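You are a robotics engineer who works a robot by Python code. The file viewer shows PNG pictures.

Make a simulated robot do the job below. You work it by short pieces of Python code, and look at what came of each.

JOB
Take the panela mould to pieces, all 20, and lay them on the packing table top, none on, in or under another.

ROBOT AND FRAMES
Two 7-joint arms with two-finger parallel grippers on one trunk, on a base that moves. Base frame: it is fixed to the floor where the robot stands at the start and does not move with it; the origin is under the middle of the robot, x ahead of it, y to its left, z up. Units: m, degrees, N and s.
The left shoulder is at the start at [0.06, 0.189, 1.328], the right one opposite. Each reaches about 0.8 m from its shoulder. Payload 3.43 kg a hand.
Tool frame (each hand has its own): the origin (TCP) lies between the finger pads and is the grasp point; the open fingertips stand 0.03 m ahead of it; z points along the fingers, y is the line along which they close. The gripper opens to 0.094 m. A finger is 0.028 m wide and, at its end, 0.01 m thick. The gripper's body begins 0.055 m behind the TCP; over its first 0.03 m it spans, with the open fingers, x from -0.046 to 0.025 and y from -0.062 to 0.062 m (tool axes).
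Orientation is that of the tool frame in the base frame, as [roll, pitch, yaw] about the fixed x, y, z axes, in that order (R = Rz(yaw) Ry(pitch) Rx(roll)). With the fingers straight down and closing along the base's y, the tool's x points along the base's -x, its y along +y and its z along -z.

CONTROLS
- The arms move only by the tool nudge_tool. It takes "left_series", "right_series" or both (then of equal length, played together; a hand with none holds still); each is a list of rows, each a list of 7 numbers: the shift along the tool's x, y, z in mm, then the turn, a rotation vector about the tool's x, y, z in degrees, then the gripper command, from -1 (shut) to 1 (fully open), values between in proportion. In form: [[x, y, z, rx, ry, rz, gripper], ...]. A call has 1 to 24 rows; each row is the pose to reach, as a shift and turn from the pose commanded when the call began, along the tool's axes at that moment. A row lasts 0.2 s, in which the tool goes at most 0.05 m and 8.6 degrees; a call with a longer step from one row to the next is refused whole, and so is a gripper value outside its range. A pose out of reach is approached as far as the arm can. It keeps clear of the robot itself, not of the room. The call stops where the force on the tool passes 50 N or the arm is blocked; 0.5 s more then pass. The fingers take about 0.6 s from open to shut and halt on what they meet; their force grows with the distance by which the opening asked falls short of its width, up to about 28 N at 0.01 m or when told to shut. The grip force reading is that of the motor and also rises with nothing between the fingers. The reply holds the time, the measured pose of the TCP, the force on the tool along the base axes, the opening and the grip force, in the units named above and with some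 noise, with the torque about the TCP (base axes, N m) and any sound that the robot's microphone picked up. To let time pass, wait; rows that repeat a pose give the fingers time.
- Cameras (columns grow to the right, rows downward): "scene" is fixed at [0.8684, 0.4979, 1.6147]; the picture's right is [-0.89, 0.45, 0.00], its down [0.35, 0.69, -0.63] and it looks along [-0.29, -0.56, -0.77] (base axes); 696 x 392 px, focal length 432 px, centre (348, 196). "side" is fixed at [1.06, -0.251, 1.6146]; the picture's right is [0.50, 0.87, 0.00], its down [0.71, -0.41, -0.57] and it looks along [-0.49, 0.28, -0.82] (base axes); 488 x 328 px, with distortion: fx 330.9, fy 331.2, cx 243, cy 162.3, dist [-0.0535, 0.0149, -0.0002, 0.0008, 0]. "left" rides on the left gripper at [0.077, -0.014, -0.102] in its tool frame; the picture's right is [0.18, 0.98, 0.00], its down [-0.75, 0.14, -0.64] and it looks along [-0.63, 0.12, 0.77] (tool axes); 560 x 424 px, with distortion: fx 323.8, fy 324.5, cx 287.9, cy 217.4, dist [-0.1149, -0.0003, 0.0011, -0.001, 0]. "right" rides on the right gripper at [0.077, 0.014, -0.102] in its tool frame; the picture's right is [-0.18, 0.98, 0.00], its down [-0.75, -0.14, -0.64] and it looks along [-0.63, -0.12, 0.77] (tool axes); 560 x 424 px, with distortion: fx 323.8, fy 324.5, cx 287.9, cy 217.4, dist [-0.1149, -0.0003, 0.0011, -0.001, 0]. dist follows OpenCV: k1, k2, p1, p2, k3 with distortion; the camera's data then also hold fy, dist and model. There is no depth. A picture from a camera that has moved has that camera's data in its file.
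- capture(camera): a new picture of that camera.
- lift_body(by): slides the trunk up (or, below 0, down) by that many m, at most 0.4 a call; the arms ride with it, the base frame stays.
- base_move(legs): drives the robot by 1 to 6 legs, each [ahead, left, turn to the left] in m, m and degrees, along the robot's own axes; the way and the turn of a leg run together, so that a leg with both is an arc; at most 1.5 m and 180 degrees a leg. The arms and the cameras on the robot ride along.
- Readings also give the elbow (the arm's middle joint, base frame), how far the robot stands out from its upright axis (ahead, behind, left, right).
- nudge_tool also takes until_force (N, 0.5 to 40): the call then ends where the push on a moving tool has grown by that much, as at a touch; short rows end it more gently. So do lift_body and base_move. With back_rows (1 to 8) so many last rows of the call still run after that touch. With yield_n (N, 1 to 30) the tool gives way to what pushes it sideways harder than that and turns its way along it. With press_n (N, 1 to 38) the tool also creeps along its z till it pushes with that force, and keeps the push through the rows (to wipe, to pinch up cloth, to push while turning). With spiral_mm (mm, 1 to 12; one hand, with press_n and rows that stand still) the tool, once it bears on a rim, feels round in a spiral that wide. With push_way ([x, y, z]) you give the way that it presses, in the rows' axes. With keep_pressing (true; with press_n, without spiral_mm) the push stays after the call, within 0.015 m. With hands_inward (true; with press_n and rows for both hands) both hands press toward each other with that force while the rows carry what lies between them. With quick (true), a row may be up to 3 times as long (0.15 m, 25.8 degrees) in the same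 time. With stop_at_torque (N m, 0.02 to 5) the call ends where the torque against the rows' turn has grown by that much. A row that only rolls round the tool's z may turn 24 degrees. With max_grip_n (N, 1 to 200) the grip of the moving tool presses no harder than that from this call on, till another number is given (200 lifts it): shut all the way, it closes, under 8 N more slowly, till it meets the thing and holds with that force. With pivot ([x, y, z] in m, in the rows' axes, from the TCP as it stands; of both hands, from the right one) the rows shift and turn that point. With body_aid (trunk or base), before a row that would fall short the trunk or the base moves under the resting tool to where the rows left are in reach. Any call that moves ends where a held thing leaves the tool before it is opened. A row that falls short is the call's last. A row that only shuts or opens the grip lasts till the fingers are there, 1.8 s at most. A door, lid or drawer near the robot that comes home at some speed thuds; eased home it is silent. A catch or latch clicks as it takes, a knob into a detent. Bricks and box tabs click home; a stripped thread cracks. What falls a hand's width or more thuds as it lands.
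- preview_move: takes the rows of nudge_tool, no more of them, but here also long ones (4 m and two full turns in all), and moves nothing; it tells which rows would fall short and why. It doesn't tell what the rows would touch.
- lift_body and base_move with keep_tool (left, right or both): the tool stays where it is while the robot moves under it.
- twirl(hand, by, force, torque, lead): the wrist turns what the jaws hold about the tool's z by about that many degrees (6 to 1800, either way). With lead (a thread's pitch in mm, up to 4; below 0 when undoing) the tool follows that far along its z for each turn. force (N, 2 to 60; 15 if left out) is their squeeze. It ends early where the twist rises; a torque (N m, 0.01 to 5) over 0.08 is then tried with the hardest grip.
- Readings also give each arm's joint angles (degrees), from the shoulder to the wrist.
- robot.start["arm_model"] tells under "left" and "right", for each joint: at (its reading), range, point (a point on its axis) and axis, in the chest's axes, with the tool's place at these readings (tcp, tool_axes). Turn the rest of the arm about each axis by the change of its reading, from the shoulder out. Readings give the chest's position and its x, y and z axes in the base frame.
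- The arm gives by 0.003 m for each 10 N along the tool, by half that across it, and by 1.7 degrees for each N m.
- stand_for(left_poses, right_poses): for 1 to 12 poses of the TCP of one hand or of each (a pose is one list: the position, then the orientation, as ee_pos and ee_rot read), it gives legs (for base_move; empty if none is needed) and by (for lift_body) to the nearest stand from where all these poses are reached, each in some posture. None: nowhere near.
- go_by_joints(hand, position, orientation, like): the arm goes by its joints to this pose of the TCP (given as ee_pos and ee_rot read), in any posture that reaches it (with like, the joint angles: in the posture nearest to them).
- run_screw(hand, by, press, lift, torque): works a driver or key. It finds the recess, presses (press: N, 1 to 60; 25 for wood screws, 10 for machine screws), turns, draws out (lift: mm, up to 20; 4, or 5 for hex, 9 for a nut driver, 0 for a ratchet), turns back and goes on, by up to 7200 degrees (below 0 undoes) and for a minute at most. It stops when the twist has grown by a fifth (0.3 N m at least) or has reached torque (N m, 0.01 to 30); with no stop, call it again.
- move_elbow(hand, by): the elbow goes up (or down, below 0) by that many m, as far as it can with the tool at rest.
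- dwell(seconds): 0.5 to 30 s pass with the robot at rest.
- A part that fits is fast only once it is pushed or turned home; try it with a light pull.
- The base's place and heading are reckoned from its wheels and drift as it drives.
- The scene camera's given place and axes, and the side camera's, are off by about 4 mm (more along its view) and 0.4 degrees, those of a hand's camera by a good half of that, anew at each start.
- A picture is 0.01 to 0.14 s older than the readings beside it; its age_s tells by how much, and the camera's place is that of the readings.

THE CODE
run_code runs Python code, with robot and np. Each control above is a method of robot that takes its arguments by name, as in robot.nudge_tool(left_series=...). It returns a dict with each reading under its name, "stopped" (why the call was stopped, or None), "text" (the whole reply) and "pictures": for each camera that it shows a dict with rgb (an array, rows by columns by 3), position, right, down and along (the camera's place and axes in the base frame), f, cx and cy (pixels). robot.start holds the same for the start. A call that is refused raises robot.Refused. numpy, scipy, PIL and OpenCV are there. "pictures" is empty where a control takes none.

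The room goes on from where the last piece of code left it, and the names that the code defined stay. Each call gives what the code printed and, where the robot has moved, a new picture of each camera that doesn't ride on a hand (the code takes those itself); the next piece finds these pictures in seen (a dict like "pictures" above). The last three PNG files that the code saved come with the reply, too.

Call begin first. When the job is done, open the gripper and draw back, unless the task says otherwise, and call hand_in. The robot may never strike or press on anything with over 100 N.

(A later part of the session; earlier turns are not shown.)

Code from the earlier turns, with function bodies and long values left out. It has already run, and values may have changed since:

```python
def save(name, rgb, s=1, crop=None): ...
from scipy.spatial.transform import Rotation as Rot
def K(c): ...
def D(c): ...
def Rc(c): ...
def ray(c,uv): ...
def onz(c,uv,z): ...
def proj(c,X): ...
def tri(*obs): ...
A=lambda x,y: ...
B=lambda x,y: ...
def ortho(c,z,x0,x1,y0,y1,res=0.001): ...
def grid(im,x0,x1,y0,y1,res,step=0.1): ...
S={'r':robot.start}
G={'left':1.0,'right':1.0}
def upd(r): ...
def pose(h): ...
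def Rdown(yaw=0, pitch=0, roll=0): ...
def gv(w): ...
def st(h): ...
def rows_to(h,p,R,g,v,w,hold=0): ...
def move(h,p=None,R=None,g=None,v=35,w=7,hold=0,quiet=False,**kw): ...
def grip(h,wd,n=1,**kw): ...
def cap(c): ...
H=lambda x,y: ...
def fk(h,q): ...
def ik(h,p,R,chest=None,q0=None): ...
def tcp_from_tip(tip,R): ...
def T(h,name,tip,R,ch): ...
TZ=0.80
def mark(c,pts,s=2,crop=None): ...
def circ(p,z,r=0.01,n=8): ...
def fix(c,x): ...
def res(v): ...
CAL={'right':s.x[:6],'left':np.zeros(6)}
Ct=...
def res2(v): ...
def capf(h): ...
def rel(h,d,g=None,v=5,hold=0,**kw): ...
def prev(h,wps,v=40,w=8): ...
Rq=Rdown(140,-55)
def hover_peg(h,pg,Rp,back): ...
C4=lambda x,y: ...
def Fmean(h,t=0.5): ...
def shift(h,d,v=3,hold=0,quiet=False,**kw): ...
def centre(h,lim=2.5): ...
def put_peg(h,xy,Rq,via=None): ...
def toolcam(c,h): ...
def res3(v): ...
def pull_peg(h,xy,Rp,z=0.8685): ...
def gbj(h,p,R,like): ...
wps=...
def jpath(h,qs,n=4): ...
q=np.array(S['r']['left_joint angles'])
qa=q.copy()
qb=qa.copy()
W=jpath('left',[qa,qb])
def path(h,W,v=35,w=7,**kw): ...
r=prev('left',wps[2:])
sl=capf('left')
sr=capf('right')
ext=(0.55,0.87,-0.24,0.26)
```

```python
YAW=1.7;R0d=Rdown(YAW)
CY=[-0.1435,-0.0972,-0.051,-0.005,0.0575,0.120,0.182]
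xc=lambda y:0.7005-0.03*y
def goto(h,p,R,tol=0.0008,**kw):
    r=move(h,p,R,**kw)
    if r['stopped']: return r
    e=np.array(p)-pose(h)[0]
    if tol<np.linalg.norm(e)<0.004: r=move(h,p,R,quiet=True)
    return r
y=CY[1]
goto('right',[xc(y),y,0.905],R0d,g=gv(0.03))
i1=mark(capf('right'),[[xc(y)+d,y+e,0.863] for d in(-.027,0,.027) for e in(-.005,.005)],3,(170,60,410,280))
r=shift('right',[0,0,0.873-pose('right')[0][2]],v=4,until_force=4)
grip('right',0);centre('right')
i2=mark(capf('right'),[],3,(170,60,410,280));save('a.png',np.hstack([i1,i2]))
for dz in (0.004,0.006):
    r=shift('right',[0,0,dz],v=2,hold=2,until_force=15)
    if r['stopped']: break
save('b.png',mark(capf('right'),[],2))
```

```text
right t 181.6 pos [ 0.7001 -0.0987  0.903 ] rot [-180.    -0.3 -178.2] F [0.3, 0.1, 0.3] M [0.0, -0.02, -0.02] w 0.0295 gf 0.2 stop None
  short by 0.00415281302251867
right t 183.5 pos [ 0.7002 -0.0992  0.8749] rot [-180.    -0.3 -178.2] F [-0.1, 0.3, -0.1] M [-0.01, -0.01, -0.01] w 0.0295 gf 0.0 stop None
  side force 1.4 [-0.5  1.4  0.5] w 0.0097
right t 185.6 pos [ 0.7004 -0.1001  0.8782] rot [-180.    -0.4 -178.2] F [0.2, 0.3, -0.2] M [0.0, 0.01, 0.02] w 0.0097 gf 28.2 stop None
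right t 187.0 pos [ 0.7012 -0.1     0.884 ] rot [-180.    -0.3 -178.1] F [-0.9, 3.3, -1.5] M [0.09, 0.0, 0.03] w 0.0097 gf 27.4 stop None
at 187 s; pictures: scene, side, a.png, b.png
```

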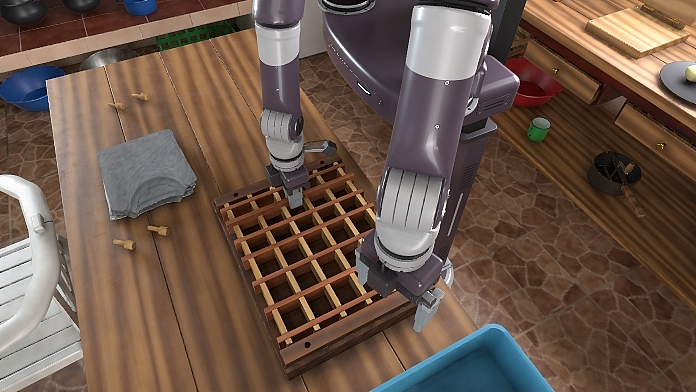

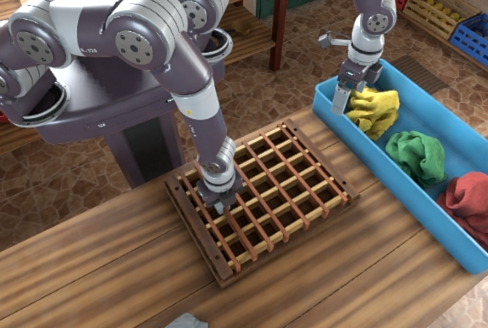

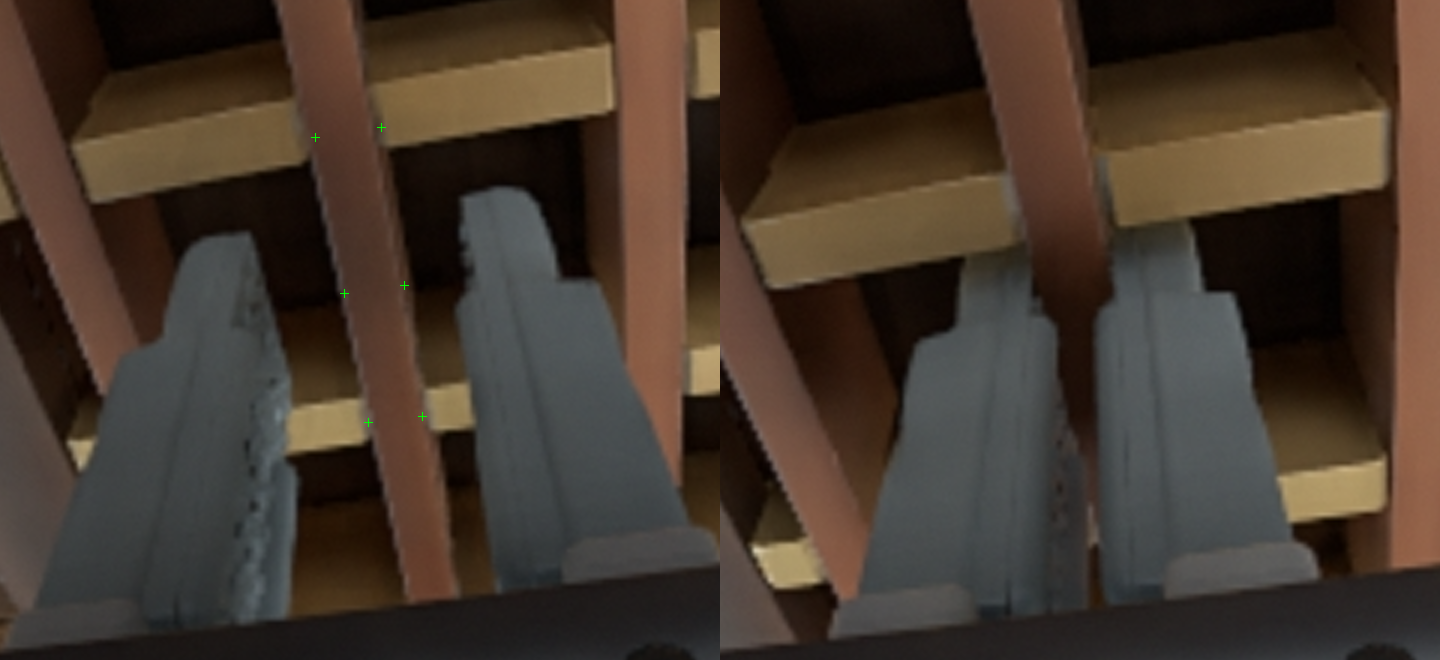

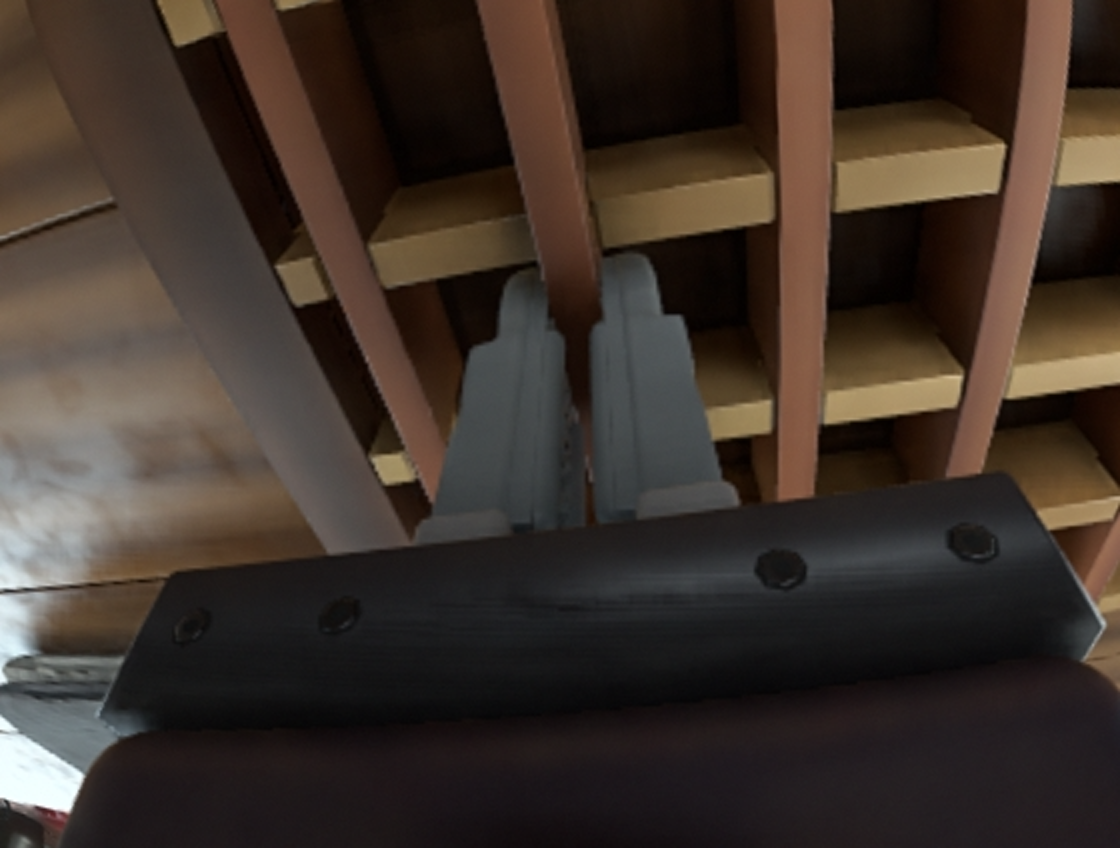

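```python
shift('right',[0,0.001,0.003],v=2)
centre('right')
r=shift('right',[0,0,0.016],v=2,until_force=8)
if not r['stopped']:
    r=shift('right',[0,0,0.06],v=5,until_force=8)
print(Fmean('right',1))
save('a.png',mark(capf('right'),[],2))
def lay_pose(c,yaw,side,phi,hb):
    # c: xy of the slat's centre when flat; side=+1: slat falls toward the hand's left (+y at yaw 0); hb: fingertip to slat bottom
    R=Rdown(yaw,0,-side*phi);s=Rot.from_euler('z',yaw,degrees=True).apply([0,side,0]);ph=np.radians(phi)
    u=s*np.sin(ph)+[0,0,np.cos(ph)];n=s*np.cos(ph)-[0,0,np.sin(ph)]
    Pc=np.array([c[0],c[1],TZ])-s*0.021
    return Pc+u*(hb+0.03)-n*0.005,R,s
p,R,s_=lay_pose((0.70,-0.72),0,1,40,0.023);print(p)
prev('right',[([0.70,-0.35,0.97],Rdown(0,0,-10)),(p+[0,0,0.08],R),(p,R),(p+s_*0.03,R),(p+s_*0.05+[0,0,0.1],R)])
```

```text
right t 187.9 pos [ 0.7004 -0.0984  0.8871] rot [-179.8   -0.4 -178.2] F [-0.5, 0.3, -1.0] M [-0.02, 0.04, -0.02] w 0.0097 gf 27.6 stop None
  side force -0.4 [ 0.7 -0.4  0.1] w 0.0097
right t 190.5 pos [ 0.7004 -0.0973  0.9037] rot [-180.    -0.3 -178.2] F [-0.1, -0.6, -0.1] M [-0.01, 0.01, 0.01] w 0.0097 gf 27.8 stop None
right t 193.2 pos [ 0.702  -0.0982  0.9638] rot [-180.    -0.3 -178.2] F [0.1, -0.4, -0.3] M [-0.01, 0.01, 0.01] w 0.0097 gf 28.0 stop None
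[ 0.8 -0.5  0.3]
[ 0.7    -0.7108  0.8438]
every row is in reach
at 194 s; pictures: scene, side, a.png
```

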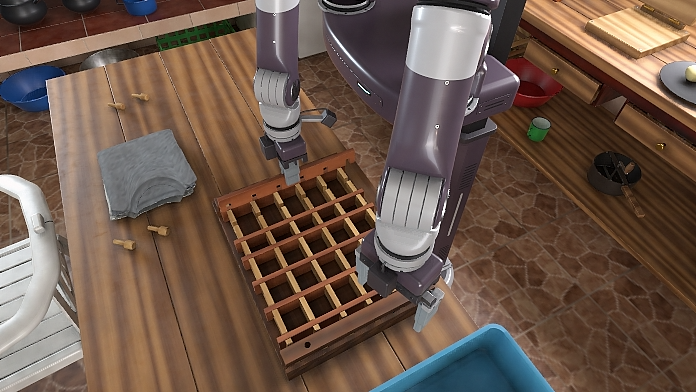

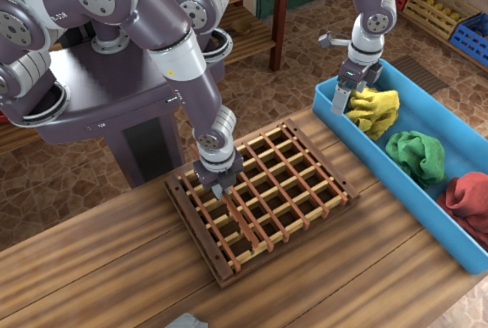

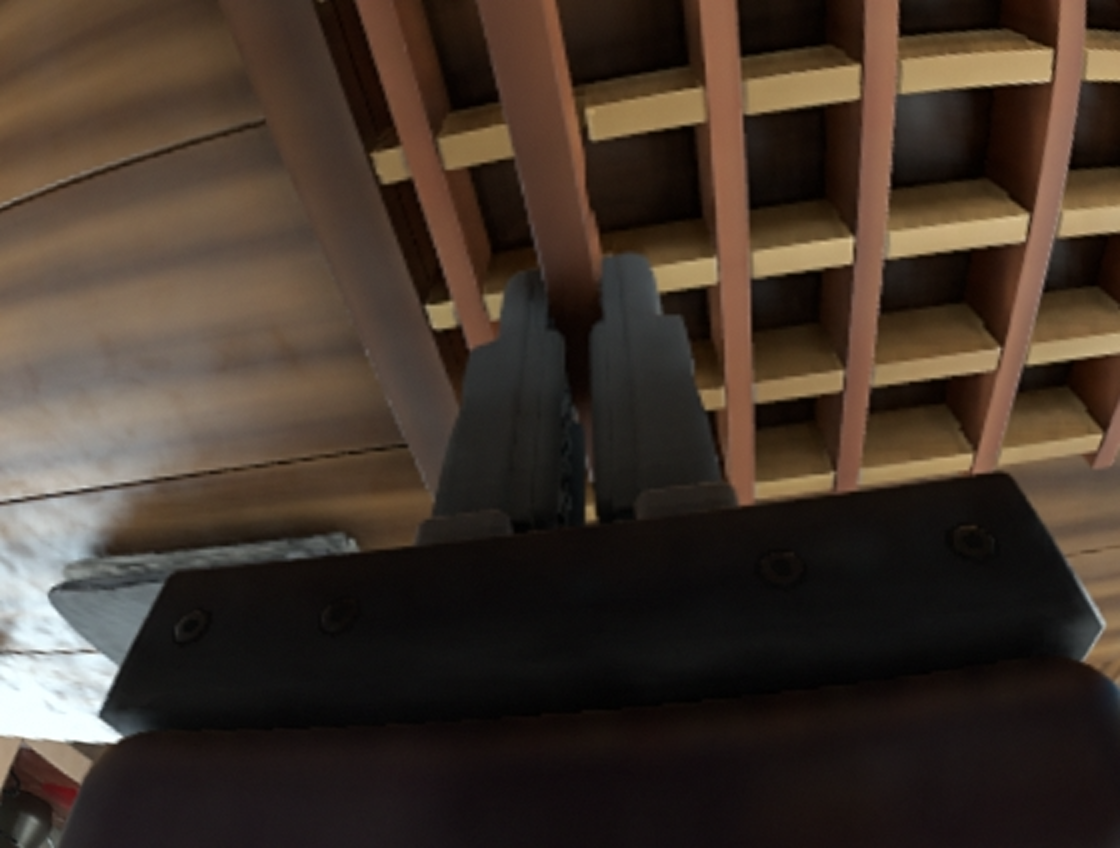

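```python
move('right',[0.70,-0.35,0.97],Rdown(0,0,-10))
move('right',p+[0,0,0.08],R)
goto('right',p+[0,0,0.015],R)
r=shift('right',[0,0,-0.022],v=1.5,until_force=2.5)
print(pose('right')[0]-p,S['r']['right_joint angles'])
save('a.png',mark(capf('right'),[],2))
save('b.png',cap('scene')['rgb'],5,(90,30,290,170))
```

```text
right t 196.4 pos [ 0.6963 -0.3505  0.9736] rot [-170.1    0.2 -180. ] F [0.0, 0.4, -0.3] M [0.01, -0.01, -0.01] w 0.0097 gf 27.7 stop None
  short by 0.005186520991955956
right t 199.1 pos [ 0.6973 -0.711   0.9206] rot [-140.2   -0.1  179.8] F [-0.3, 0.5, -0.2] M [0.03, 0.02, -0.03] w 0.0097 gf 27.9 stop None
  short by 0.004204533171819368
right t 200.7 pos [ 0.7022 -0.7095  0.8578] rot [-139.9    0.3 -180. ] F [-0.5, 0.2, -0.9] M [0.01, -0.01, -0.01] w 0.0097 gf 27.8 stop None
right t 205.3 pos [ 0.7025 -0.7122  0.8381] rot [-140.2   -0.3 -180. ] F [0.1, 0.3, -0.4] M [0.01, -0.01, 0.0] w 0.0097 gf 28.1 stop stopped in row 15 (right hand): the force on the tool changed by as much as was asked; the commanded pose now lies on the row's line, as far along as the tool got
[ 0.0025 -0.0014 -0.0057] [38.4, 49.1, 62.7, 58.0, -116.7, 34.3, 75.4]
at 205 s; pictures: scene, side, a.png, b.png
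```

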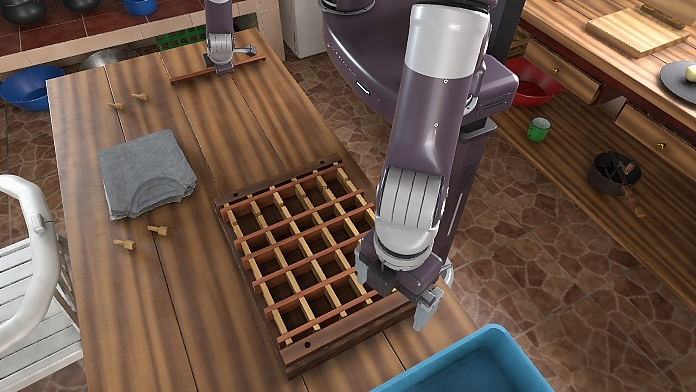

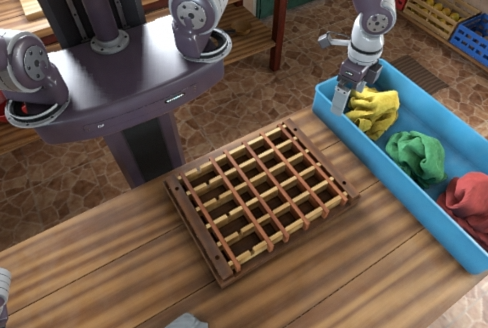

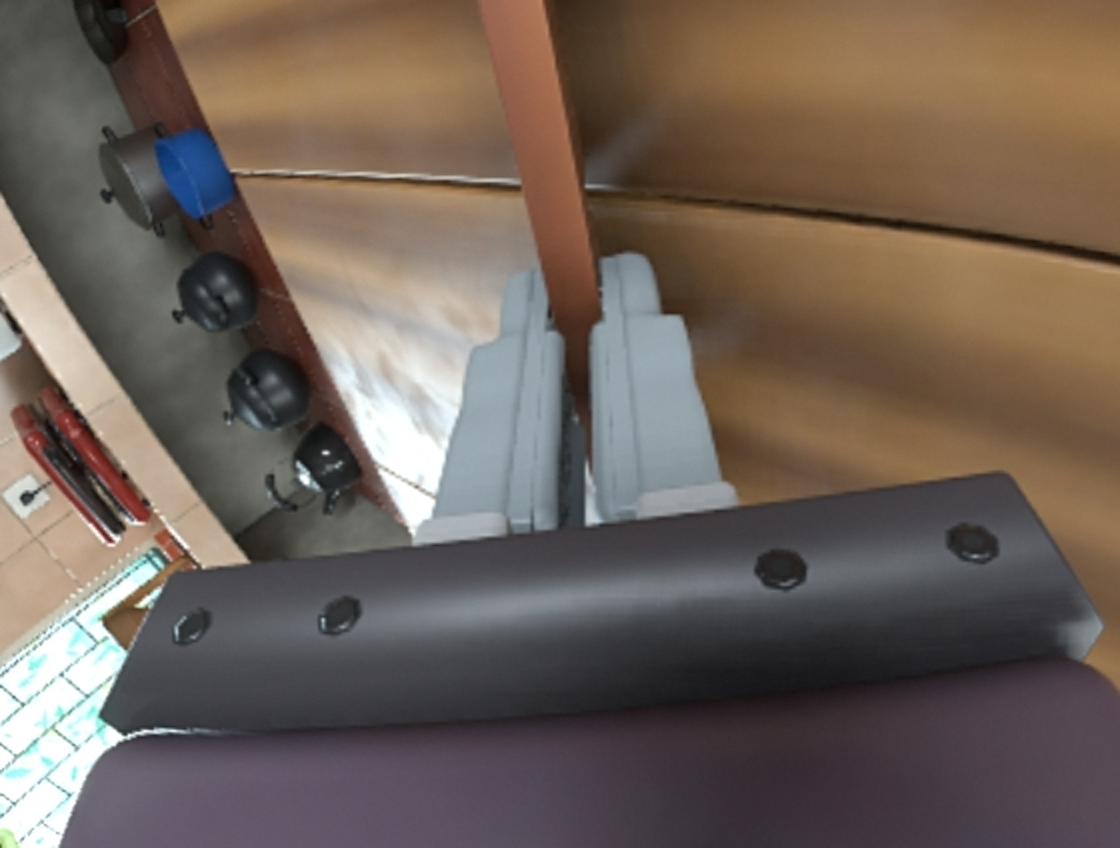

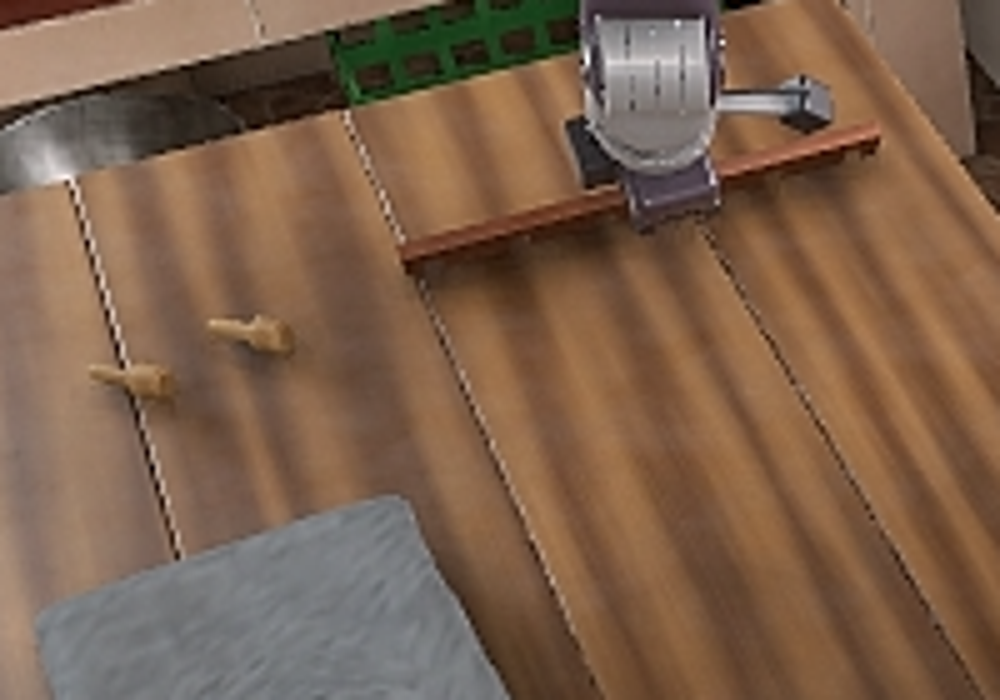

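```python
grip('right',0.017,n=3);st('right')
i1=mark(capf('right'),[],1)
shift('right',s_*0.012+[0,0,0.0005],v=2,until_force=5)
i2=mark(capf('right'),[],1)
shift('right',s_*0.015+[0,0,0.001],v=2,until_force=5)
i3=mark(capf('right'),[],1)
shift('right',s_*0.02+[0,0,0.05],v=6)
i4=mark(capf('right'),[],1)
save('a.png',np.vstack([np.hstack([i1,i2]),np.hstack([i3,i4])]))
move('right',[0.70,-0.66,0.98],Rdown(0,-10),g=1);upd(robot.dwell(seconds=0.5));c=capf('right')
ext=(0.5,1.1,-0.95,-0.5)
save('b.png',grid(ortho(c,0.81,*ext,res=0.0006),*ext,0.0006,0.05));print(S['r']['right_joint angles'])
```

```text
right t 206.2 pos [ 0.7021 -0.7126  0.8383] rot [-140.2   -0.4 -180. ] F [-0.6, -0.7, 0.1] M [-0.05, -0.06, 0.0] w 0.0176 gf 0.1 stop None
right t 207.9 pos [ 0.7014 -0.7006  0.8394] rot [-140.2   -0.4 -179.9] F [0.3, 0.2, -0.6] M [0.0, 0.03, 0.01] w 0.0176 gf 0.2 stop None
right t 210.0 pos [ 0.7027 -0.6853  0.8412] rot [-140.1   -0.3 -179.8] F [-0.5, -0.1, 0.3] M [0.0, -0.01, -0.02] w 0.0176 gf 0.1 stop None
right t 212.2 pos [ 0.7015 -0.6643  0.8886] rot [-140.2   -0.3 -179.8] F [0.5, -0.1, -0.6] M [-0.01, -0.04, 0.03] w 0.0176 gf 0.0 stop None
right t 214.4 pos [ 0.6991 -0.6615  0.9818] rot [-179.5   -9.8  179.7] F [0.9, -0.5, 0.1] M [-0.03, 0.0, -0.03] w 0.0939 gf 0.1 stop None
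[44.3, 50.0, 2.1, 103.4, -13.5, 31.9, -32.0]
at 215 s; pictures: scene, side, a.png, b.png
```

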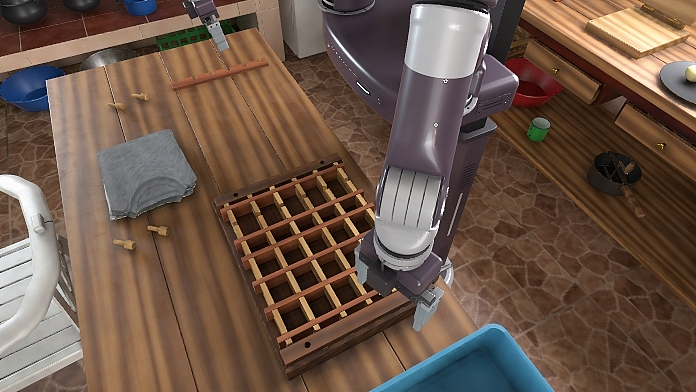

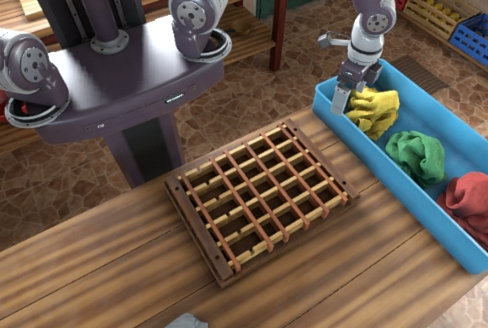

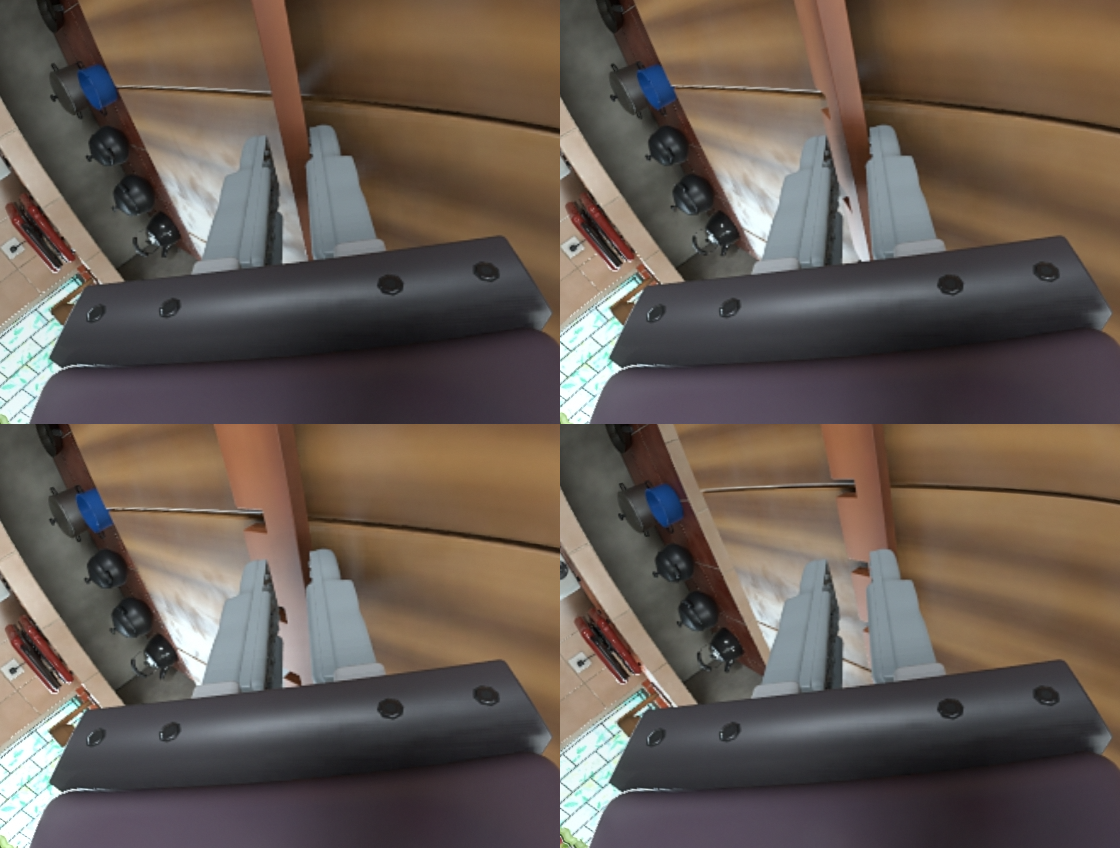

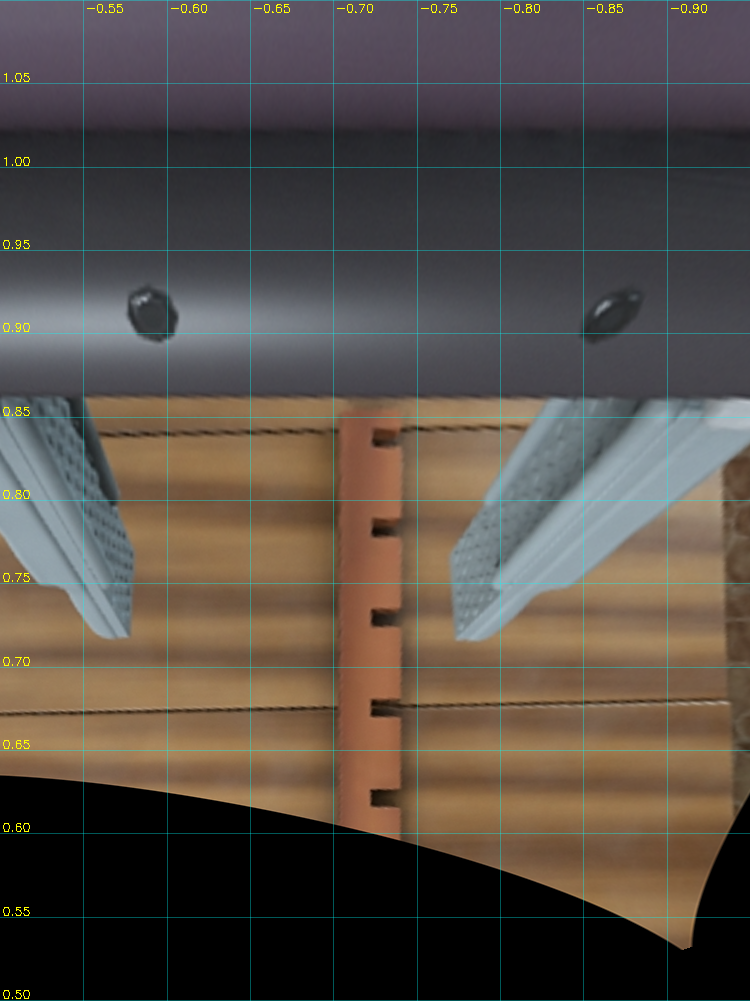

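```python
def lay_pose(c,yaw,side,phi,hb):
    R=Rdown(yaw,0,-side*phi);s=Rot.from_euler('z',yaw,degrees=True).apply([0,side,0]);ph=np.radians(phi)
    u=s*np.sin(ph)+[0,0,np.cos(ph)];n=s*np.cos(ph)-[0,0,np.sin(ph)]
    Pc=np.array([c[0],c[1],TZ])-s*0.0175
    return Pc+u*(hb+0.03)-n*0.005,R,s
def fine(h,p,R,tol=0.001,n=2):
    for i in range(n):
        if np.linalg.norm(np.array(p)-pose(h)[0])<=tol: break
        move(h,p,R,quiet=True)
def lift_slat(h):
    centre(h,2.0)
    w=S['r'][h+'_grip_width']
    if not 0.008<w<0.0125: print('bad width',w);return False
    r=shift(h,[0,0,0.008],v=2,until_force=8,quiet=True)
    if r['stopped']: return False
    centre(h,2.0)
    r=shift(h,[0,0,0.02],v=2,until_force=8)
    if r['stopped']: return False
    r=shift(h,[0,0,0.06],v=6,until_force=8)
    return not r['stopped']
def pick_slat(h,xy,R,op=0.03,z=0.876):
    move(h,[xy[0],xy[1],0.95],R,g=gv(op),quiet=True)
    p=[xy[0],xy[1],0.905];move(h,p,R,quiet=True);fine(h,p,R);st(h)
    ax=R.apply([1,0,0]);ay=R.apply([0,1,0])
    i1=mark(capf(h),[np.array([xy[0],xy[1],0.863])+ax*d+ay*e for d in(-.027,0,.027) for e in(-.005,.005)],2,(140,20,440,280))
    save('a.png',i1)
    r=shift(h,[0,0,z-pose(h)[0][2]],v=4,until_force=4)
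    if r['stopped']: return None
    zg=pose(h)[0][2];grip(h,0)
    ok=lift_slat(h)
    save('a.png',np.hstack([i1,mark(capf(h),[],2,(140,20,440,280))]))
    return zg-0.03-0.829 if ok else None
def lay_slat(h,c,yaw,side,hb,vias,phi=40):
    p,R,s=lay_pose(c,yaw,side,phi,hb)
    r=prev(h,list(vias)+[(p+[0,0,0.08],R),(p,R),(p+s*0.03,R),(p+s*0.05+[0,0,0.1],R)])
    if 'every row' not in r['text']: return False
    for v_ in vias: move(h,*v_,quiet=True)
    move(h,p+[0,0,0.08],R,quiet=True)
    move(h,p+[0,0,0.012],R,v=20,quiet=True);fine(h,p+[0,0,0.012],R)
    r=shift(h,[0,0,-0.018],v=1.5,until_force=2.5,quiet=True)
    e=pose(h)[0]-p;print('touch offset',e,S['r'][h+'_joint angles'])
    if abs(e[2])>0.004 or not r['stopped']: save('b.png',mark(capf(h),[],2));return False
    grip(h,0.017,n=3)
    r=shift(h,s*0.027+[0,0,0.0015],v=2,until_force=5,quiet=True)
    shift(h,s*0.012+[0,0,0.03],v=5,quiet=True)
    shift(h,s*0.02+[0,0,0.07],v=25)
    return True
def overview(name='c.png',ext=(0.45,1.2,-0.98,0.36)):
    save(name,grid(ortho(cap('scene'),0.81,*ext,res=0.001),*ext,0.001))
move('right',[0.70,-0.3,1.0],R0d)
hb=pick_slat('right',(xc(CY[2]),CY[2]),R0d);print(hb)
if hb: print(lay_slat('right',(0.70,-0.666),0,1,hb,[([0.70,-0.35,0.97],Rdown(0,0,-10))]))
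overview()
```

```text
right t 217.8 pos [ 0.6994 -0.2974  0.9998] rot [-180.    -0.2 -178.4] F [-0.6, 0.3, -0.8] M [0.0, 0.02, 0.02] w 0.0939 gf 0.0 stop None
right t 222.2 pos [ 0.7021 -0.0505  0.9056] rot [ 179.9    0.1 -178.2] F [-0.3, -0.4, 0.2] M [0.0, 0.02, -0.01] w 0.0294 gf 0.0 stop None
right t 224.3 pos [ 0.703  -0.0498  0.8758] rot [ 179.9    0.1 -178.2] F [-0.6, -0.2, -0.2] M [0.01, -0.02, 0.01] w 0.0294 gf 0.1 stop None
  side force -1.6 [-0.4 -1.6 -0.4] w 0.0095
  side force -2.6 [-0.7 -2.6 -1.9] w 0.0095
  side force -3.0 [-1.4 -3.1 -2.6] w 0.0095
  side force -1.2 [-1.9 -1.3 -2.3] w 0.0095
right t 231.3 pos [ 0.7003 -0.0492  0.9031] rot [ 179.9    0.1 -178.3] F [0.0, -0.1, -0.3] M [0.0, -0.02, -0.01] w 0.0095 gf 28.2 stop None
right t 234.2 pos [ 0.7017 -0.0507  0.9634] rot [ 180.     0.  -178.3] F [-0.4, 0.2, -0.9] M [0.0, 0.01, 0.0] w 0.0095 gf 27.7 stop None
0.016800000000000037
every row is in reach
right t 244.9 pos [ 0.7017 -0.6572  0.839 ] rot [-139.8   -0.3 -180. ] F [0.6, -1.5, 0.5] M [0.02, -0.1, 0.0] w 0.0095 gf 27.9 stop stopped in row 11 (right hand): the force on the tool changed by as much as was asked; the commanded pose now lies on the row's line, as far along as the tool got
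touch offset [ 0.0017  0.     -0.0001] [30.2, 43.2, 70.8, 59.5, -112.9, 37.2, 80.6]
right t 252.1 pos [ 0.6994 -0.5974  0.939 ] rot [-139.9   -0.1 -179.8] F [-0.2, 0.4, -0.5] M [0.03, 0.02, -0.01] w 0.0174 gf 0.1 stop None
True
at 252 s; pictures: scene, side, a.png, c.png
```

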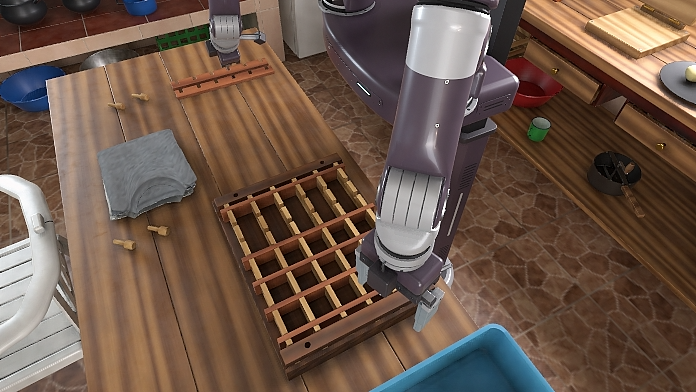

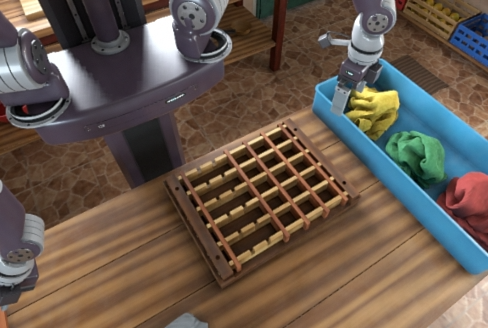

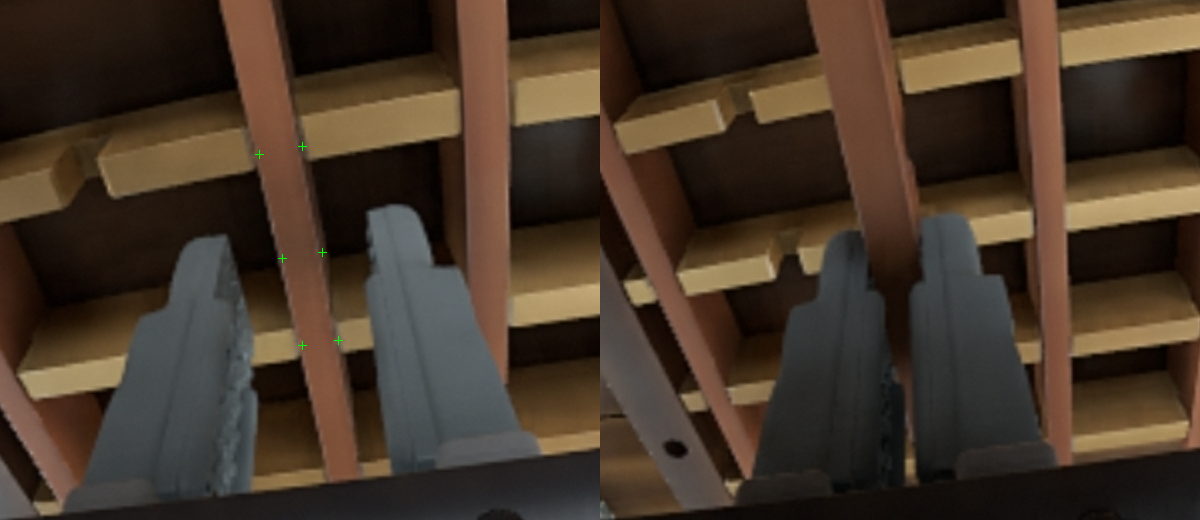

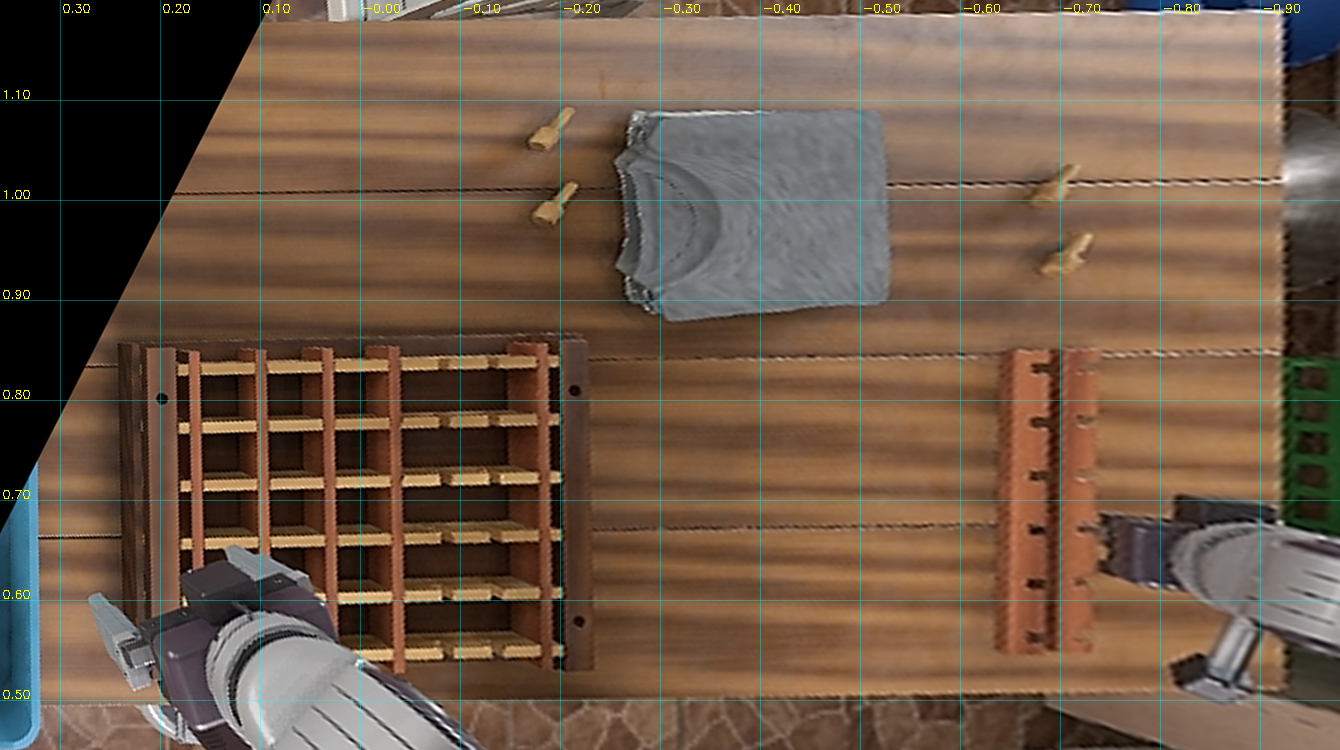

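```python
via=[([0.70,-0.35,0.97],Rdown(0,0,-10))]
for i,yy in [(3,-0.609),(4,-0.552)]:
    move('right',[0.70,-0.3,1.0],R0d,quiet=True)
    hb=pick_slat('right',(xc(CY[i]),CY[i]),R0d);print(hb)
    if not hb: break
    ok=lay_slat('right',(0.70,yy),0,1,hb,via);print(ok)
    if not ok: break
overview()
```

```text
right t 259.7 pos [ 0.6997 -0.006   0.9067] rot [-180.     0.  -178.3] F [0.9, 0.1, 0.4] M [0.01, -0.01, 0.01] w 0.0304 gf 0.1 stop None
right t 261.8 pos [ 0.7    -0.0041  0.8757] rot [-179.9   -0.1 -178.4] F [0.9, -0.2, -0.7] M [-0.01, 0.03, 0.01] w 0.0304 gf 0.0 stop None
  side force -2.2 [-0.6 -2.2 -0.2] w 0.0093
  side force -2.0 [ 0.7 -2.   1. ] w 0.0093
  side force -0.4 [ 0.1 -0.4 -0.4] w 0.0093
  side force 0.1 [ 0.1  0.1 -1.1] w 0.0093
right t 268.4 pos [ 0.6998 -0.0051  0.9034] rot [-179.9   -0.2 -178.4] F [-1.8, 0.3, -0.7] M [0.02, 0.04, 0.0] w 0.0093 gf 28.1 stop None
right t 271.2 pos [ 0.6993 -0.0059  0.9633] rot [-179.8   -0.1 -178.5] F [0.3, 0.0, -0.3] M [-0.03, -0.02, -0.01] w 0.0093 gf 27.7 stop None
0.016700000000000048
every row is in reach
right t 281.1 pos [ 0.7016 -0.5984  0.8394] rot [-139.8   -0.2 -179.9] F [0.3, -0.6, -0.4] M [0.0, 0.0, -0.01] w 0.0093 gf 27.6 stop stopped in row 10 (right hand): the force on the tool changed by as much as was asked; the commanded pose now lies on the row's line, as far along as the tool got
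touch offset [0.0016 0.0019 0.0004] [20.0, 43.3, 73.2, 61.6, -107.9, 39.5, 87.2]
right t 288.2 pos [ 0.6988 -0.5394  0.9412] rot [-140.     0.  -179.8] F [-0.2, 0.4, 0.3] M [0.01, 0.01, 0.02] w 0.0173 gf 0.0 stop None
True
right t 295.5 pos [0.7    0.0561 0.905 ] rot [-179.9    0.3 -178.2] F [-0.8, 0.1, -0.7] M [-0.05, -0.01, 0.01] w 0.0308 gf 0.2 stop None
right t 297.6 pos [0.6996 0.0561 0.875 ] rot [-179.9    0.2 -178.3] F [0.1, 0.2, -0.1] M [0.01, 0.0, 0.0] w 0.0308 gf 0.0 stop None
  side force -0.7 [ 0.6 -0.7  1.1] w 0.0092
  side force 1.1 [ 0.6  1.1 -0.8] w 0.0092
right t 302.9 pos [0.7005 0.0569 0.9036] rot [-179.9    0.1 -178.2] F [0.3, 0.2, 0.4] M [-0.04, -0.01, 0.02] w 0.0092 gf 28.5 stop None
right t 305.6 pos [0.7002 0.057  0.9639] rot [-179.9    0.1 -178.2] F [-1.0, -0.3, -0.5] M [0.03, 0.03, -0.01] w 0.0092 gf 28.3 stop None
0.016000000000000014
every row is in reach
right t 314.4 pos [ 0.7012 -0.5439  0.8394] rot [-140.    0.  180.] F [-0.1, 0.2, -0.5] M [-0.03, 0.01, -0.03] w 0.0092 gf 28.4 stop stopped in row 9 (right hand): the force on the tool changed by as much as was asked; the commanded pose now lies on the row's line, as far along as the tool got
touch offset [ 0.0012 -0.0001  0.0009] [8.9, 49.7, 59.4, 77.2, -106.0, 41.3, 99.5]
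right t 321.4 pos [ 0.6987 -0.4827  0.9416] rot [-140.1    0.1  179.9] F [-0.3, 0.2, -0.2] M [0.02, 0.0, 0.01] w 0.0173 gf 0.2 stop None
True
at 321 s; pictures: scene, side, a.png, c.png
```

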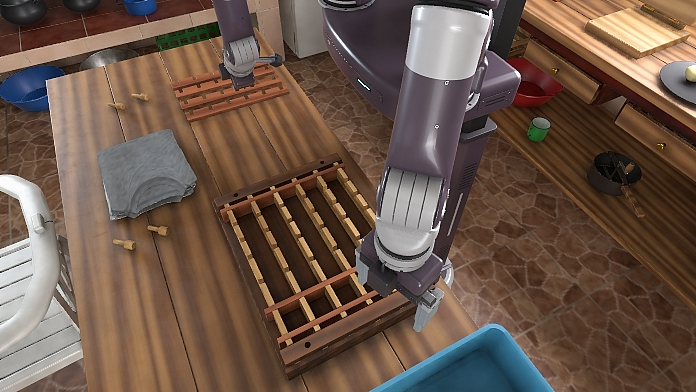

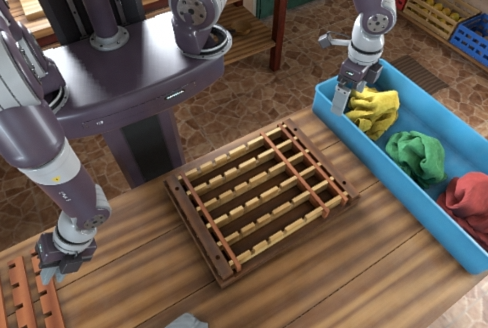

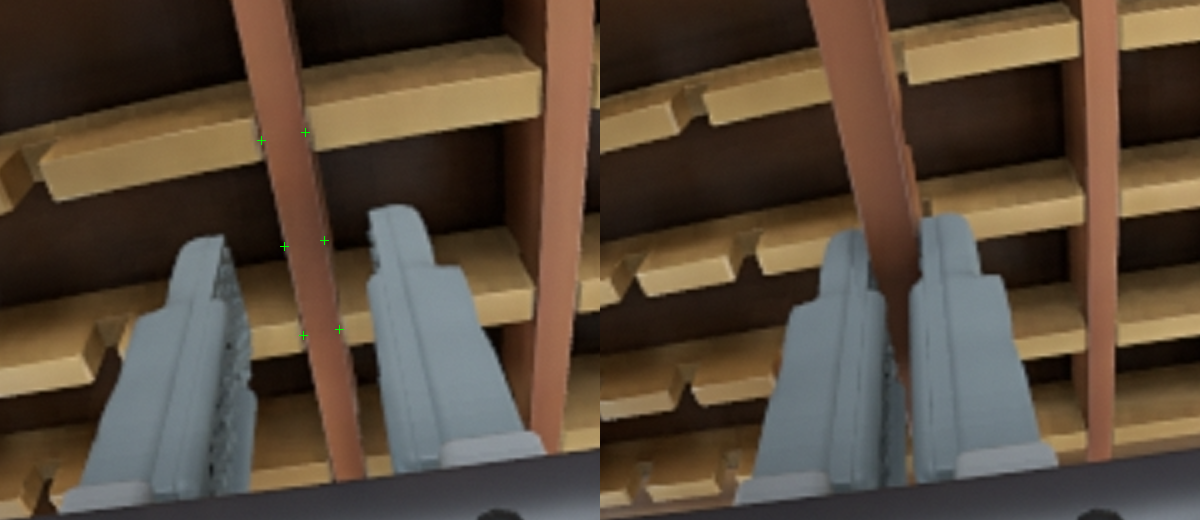

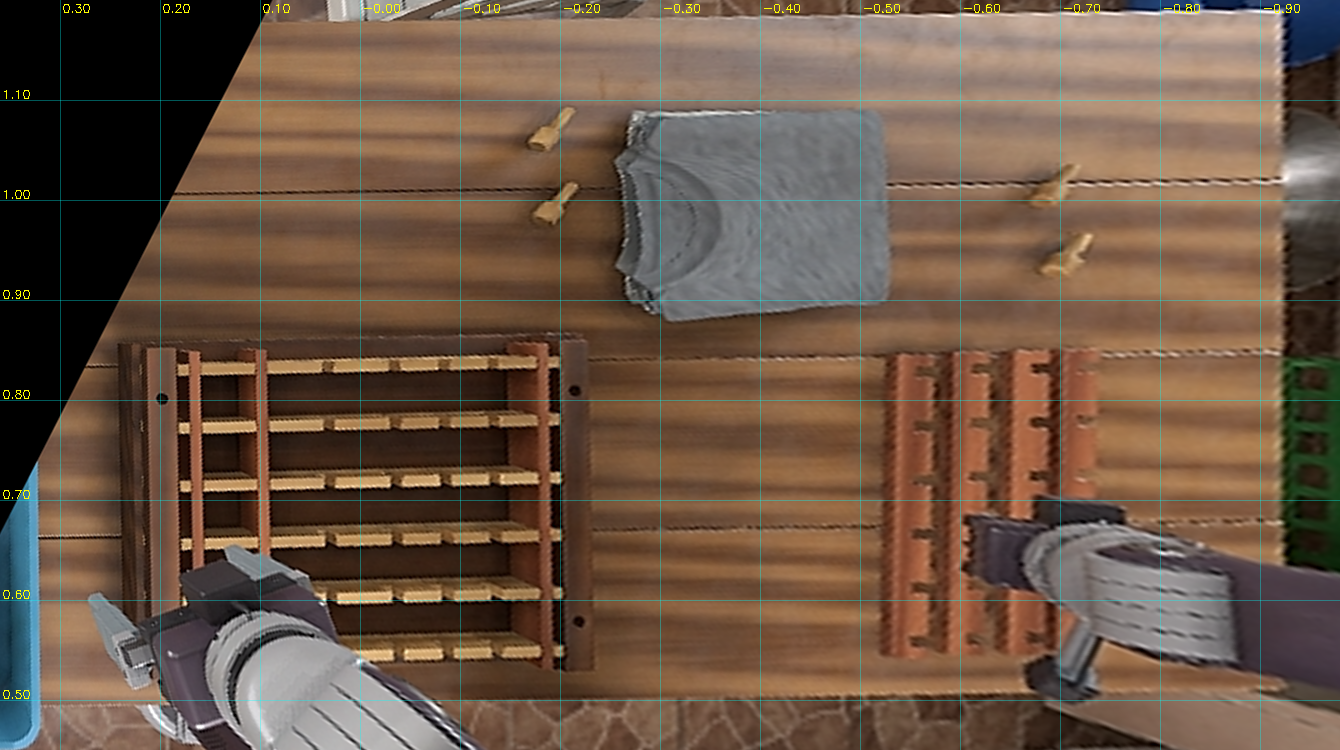

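```python
Cr=fix(Ct,CAL['right'])
def onx(c,uv,x):
    o,d=ray(c,uv);return o+d*(x-o[0])/d[0]
print('step',[onx(Cr,H(*u),0.014) for u in [(500,343),(470,348),(683,316),(660,314),(622,255),(650,256)]])
move('right',[0.70,-0.3,1.0],R0d,quiet=True)
p=[0.706,-0.178,0.905]
move('right',[p[0],p[1],0.95],R0d,g=gv(0.034),quiet=True);upd(robot.dwell(seconds=0.5));cA=capf('right')
move('right',p,R0d,quiet=True);fine('right',p,R0d);upd(robot.dwell(seconds=0.5));st('right');cB=capf('right')
ext=(0.64,0.80,-0.23,-0.11)
save('a.png',np.hstack([grid(ortho(c,0.861,*ext,res=0.0002),*ext,0.0002,0.02) for c in (cA,cB)]))
save('b.png',mark(cB,[],2))
```

```text
step [array([ 0.014 , -0.0144,  0.0024]), array([ 0.014 , -0.0203,  0.0024]), array([0.014 , 0.0202, 0.0014]), array([0.014 , 0.0162, 0.0035]), array([0.014 , 0.0105, 0.0319]), array([0.014 , 0.0165, 0.029 ])]
right t 326.5 pos [ 0.7057 -0.1779  0.9046] rot [-179.9   -0.1 -178.2] F [0.4, -0.9, -0.8] M [-0.01, -0.03, 0.0] w 0.0341 gf 0.0 stop None
at 326 s; pictures: scene, side, a.png, b.png
```

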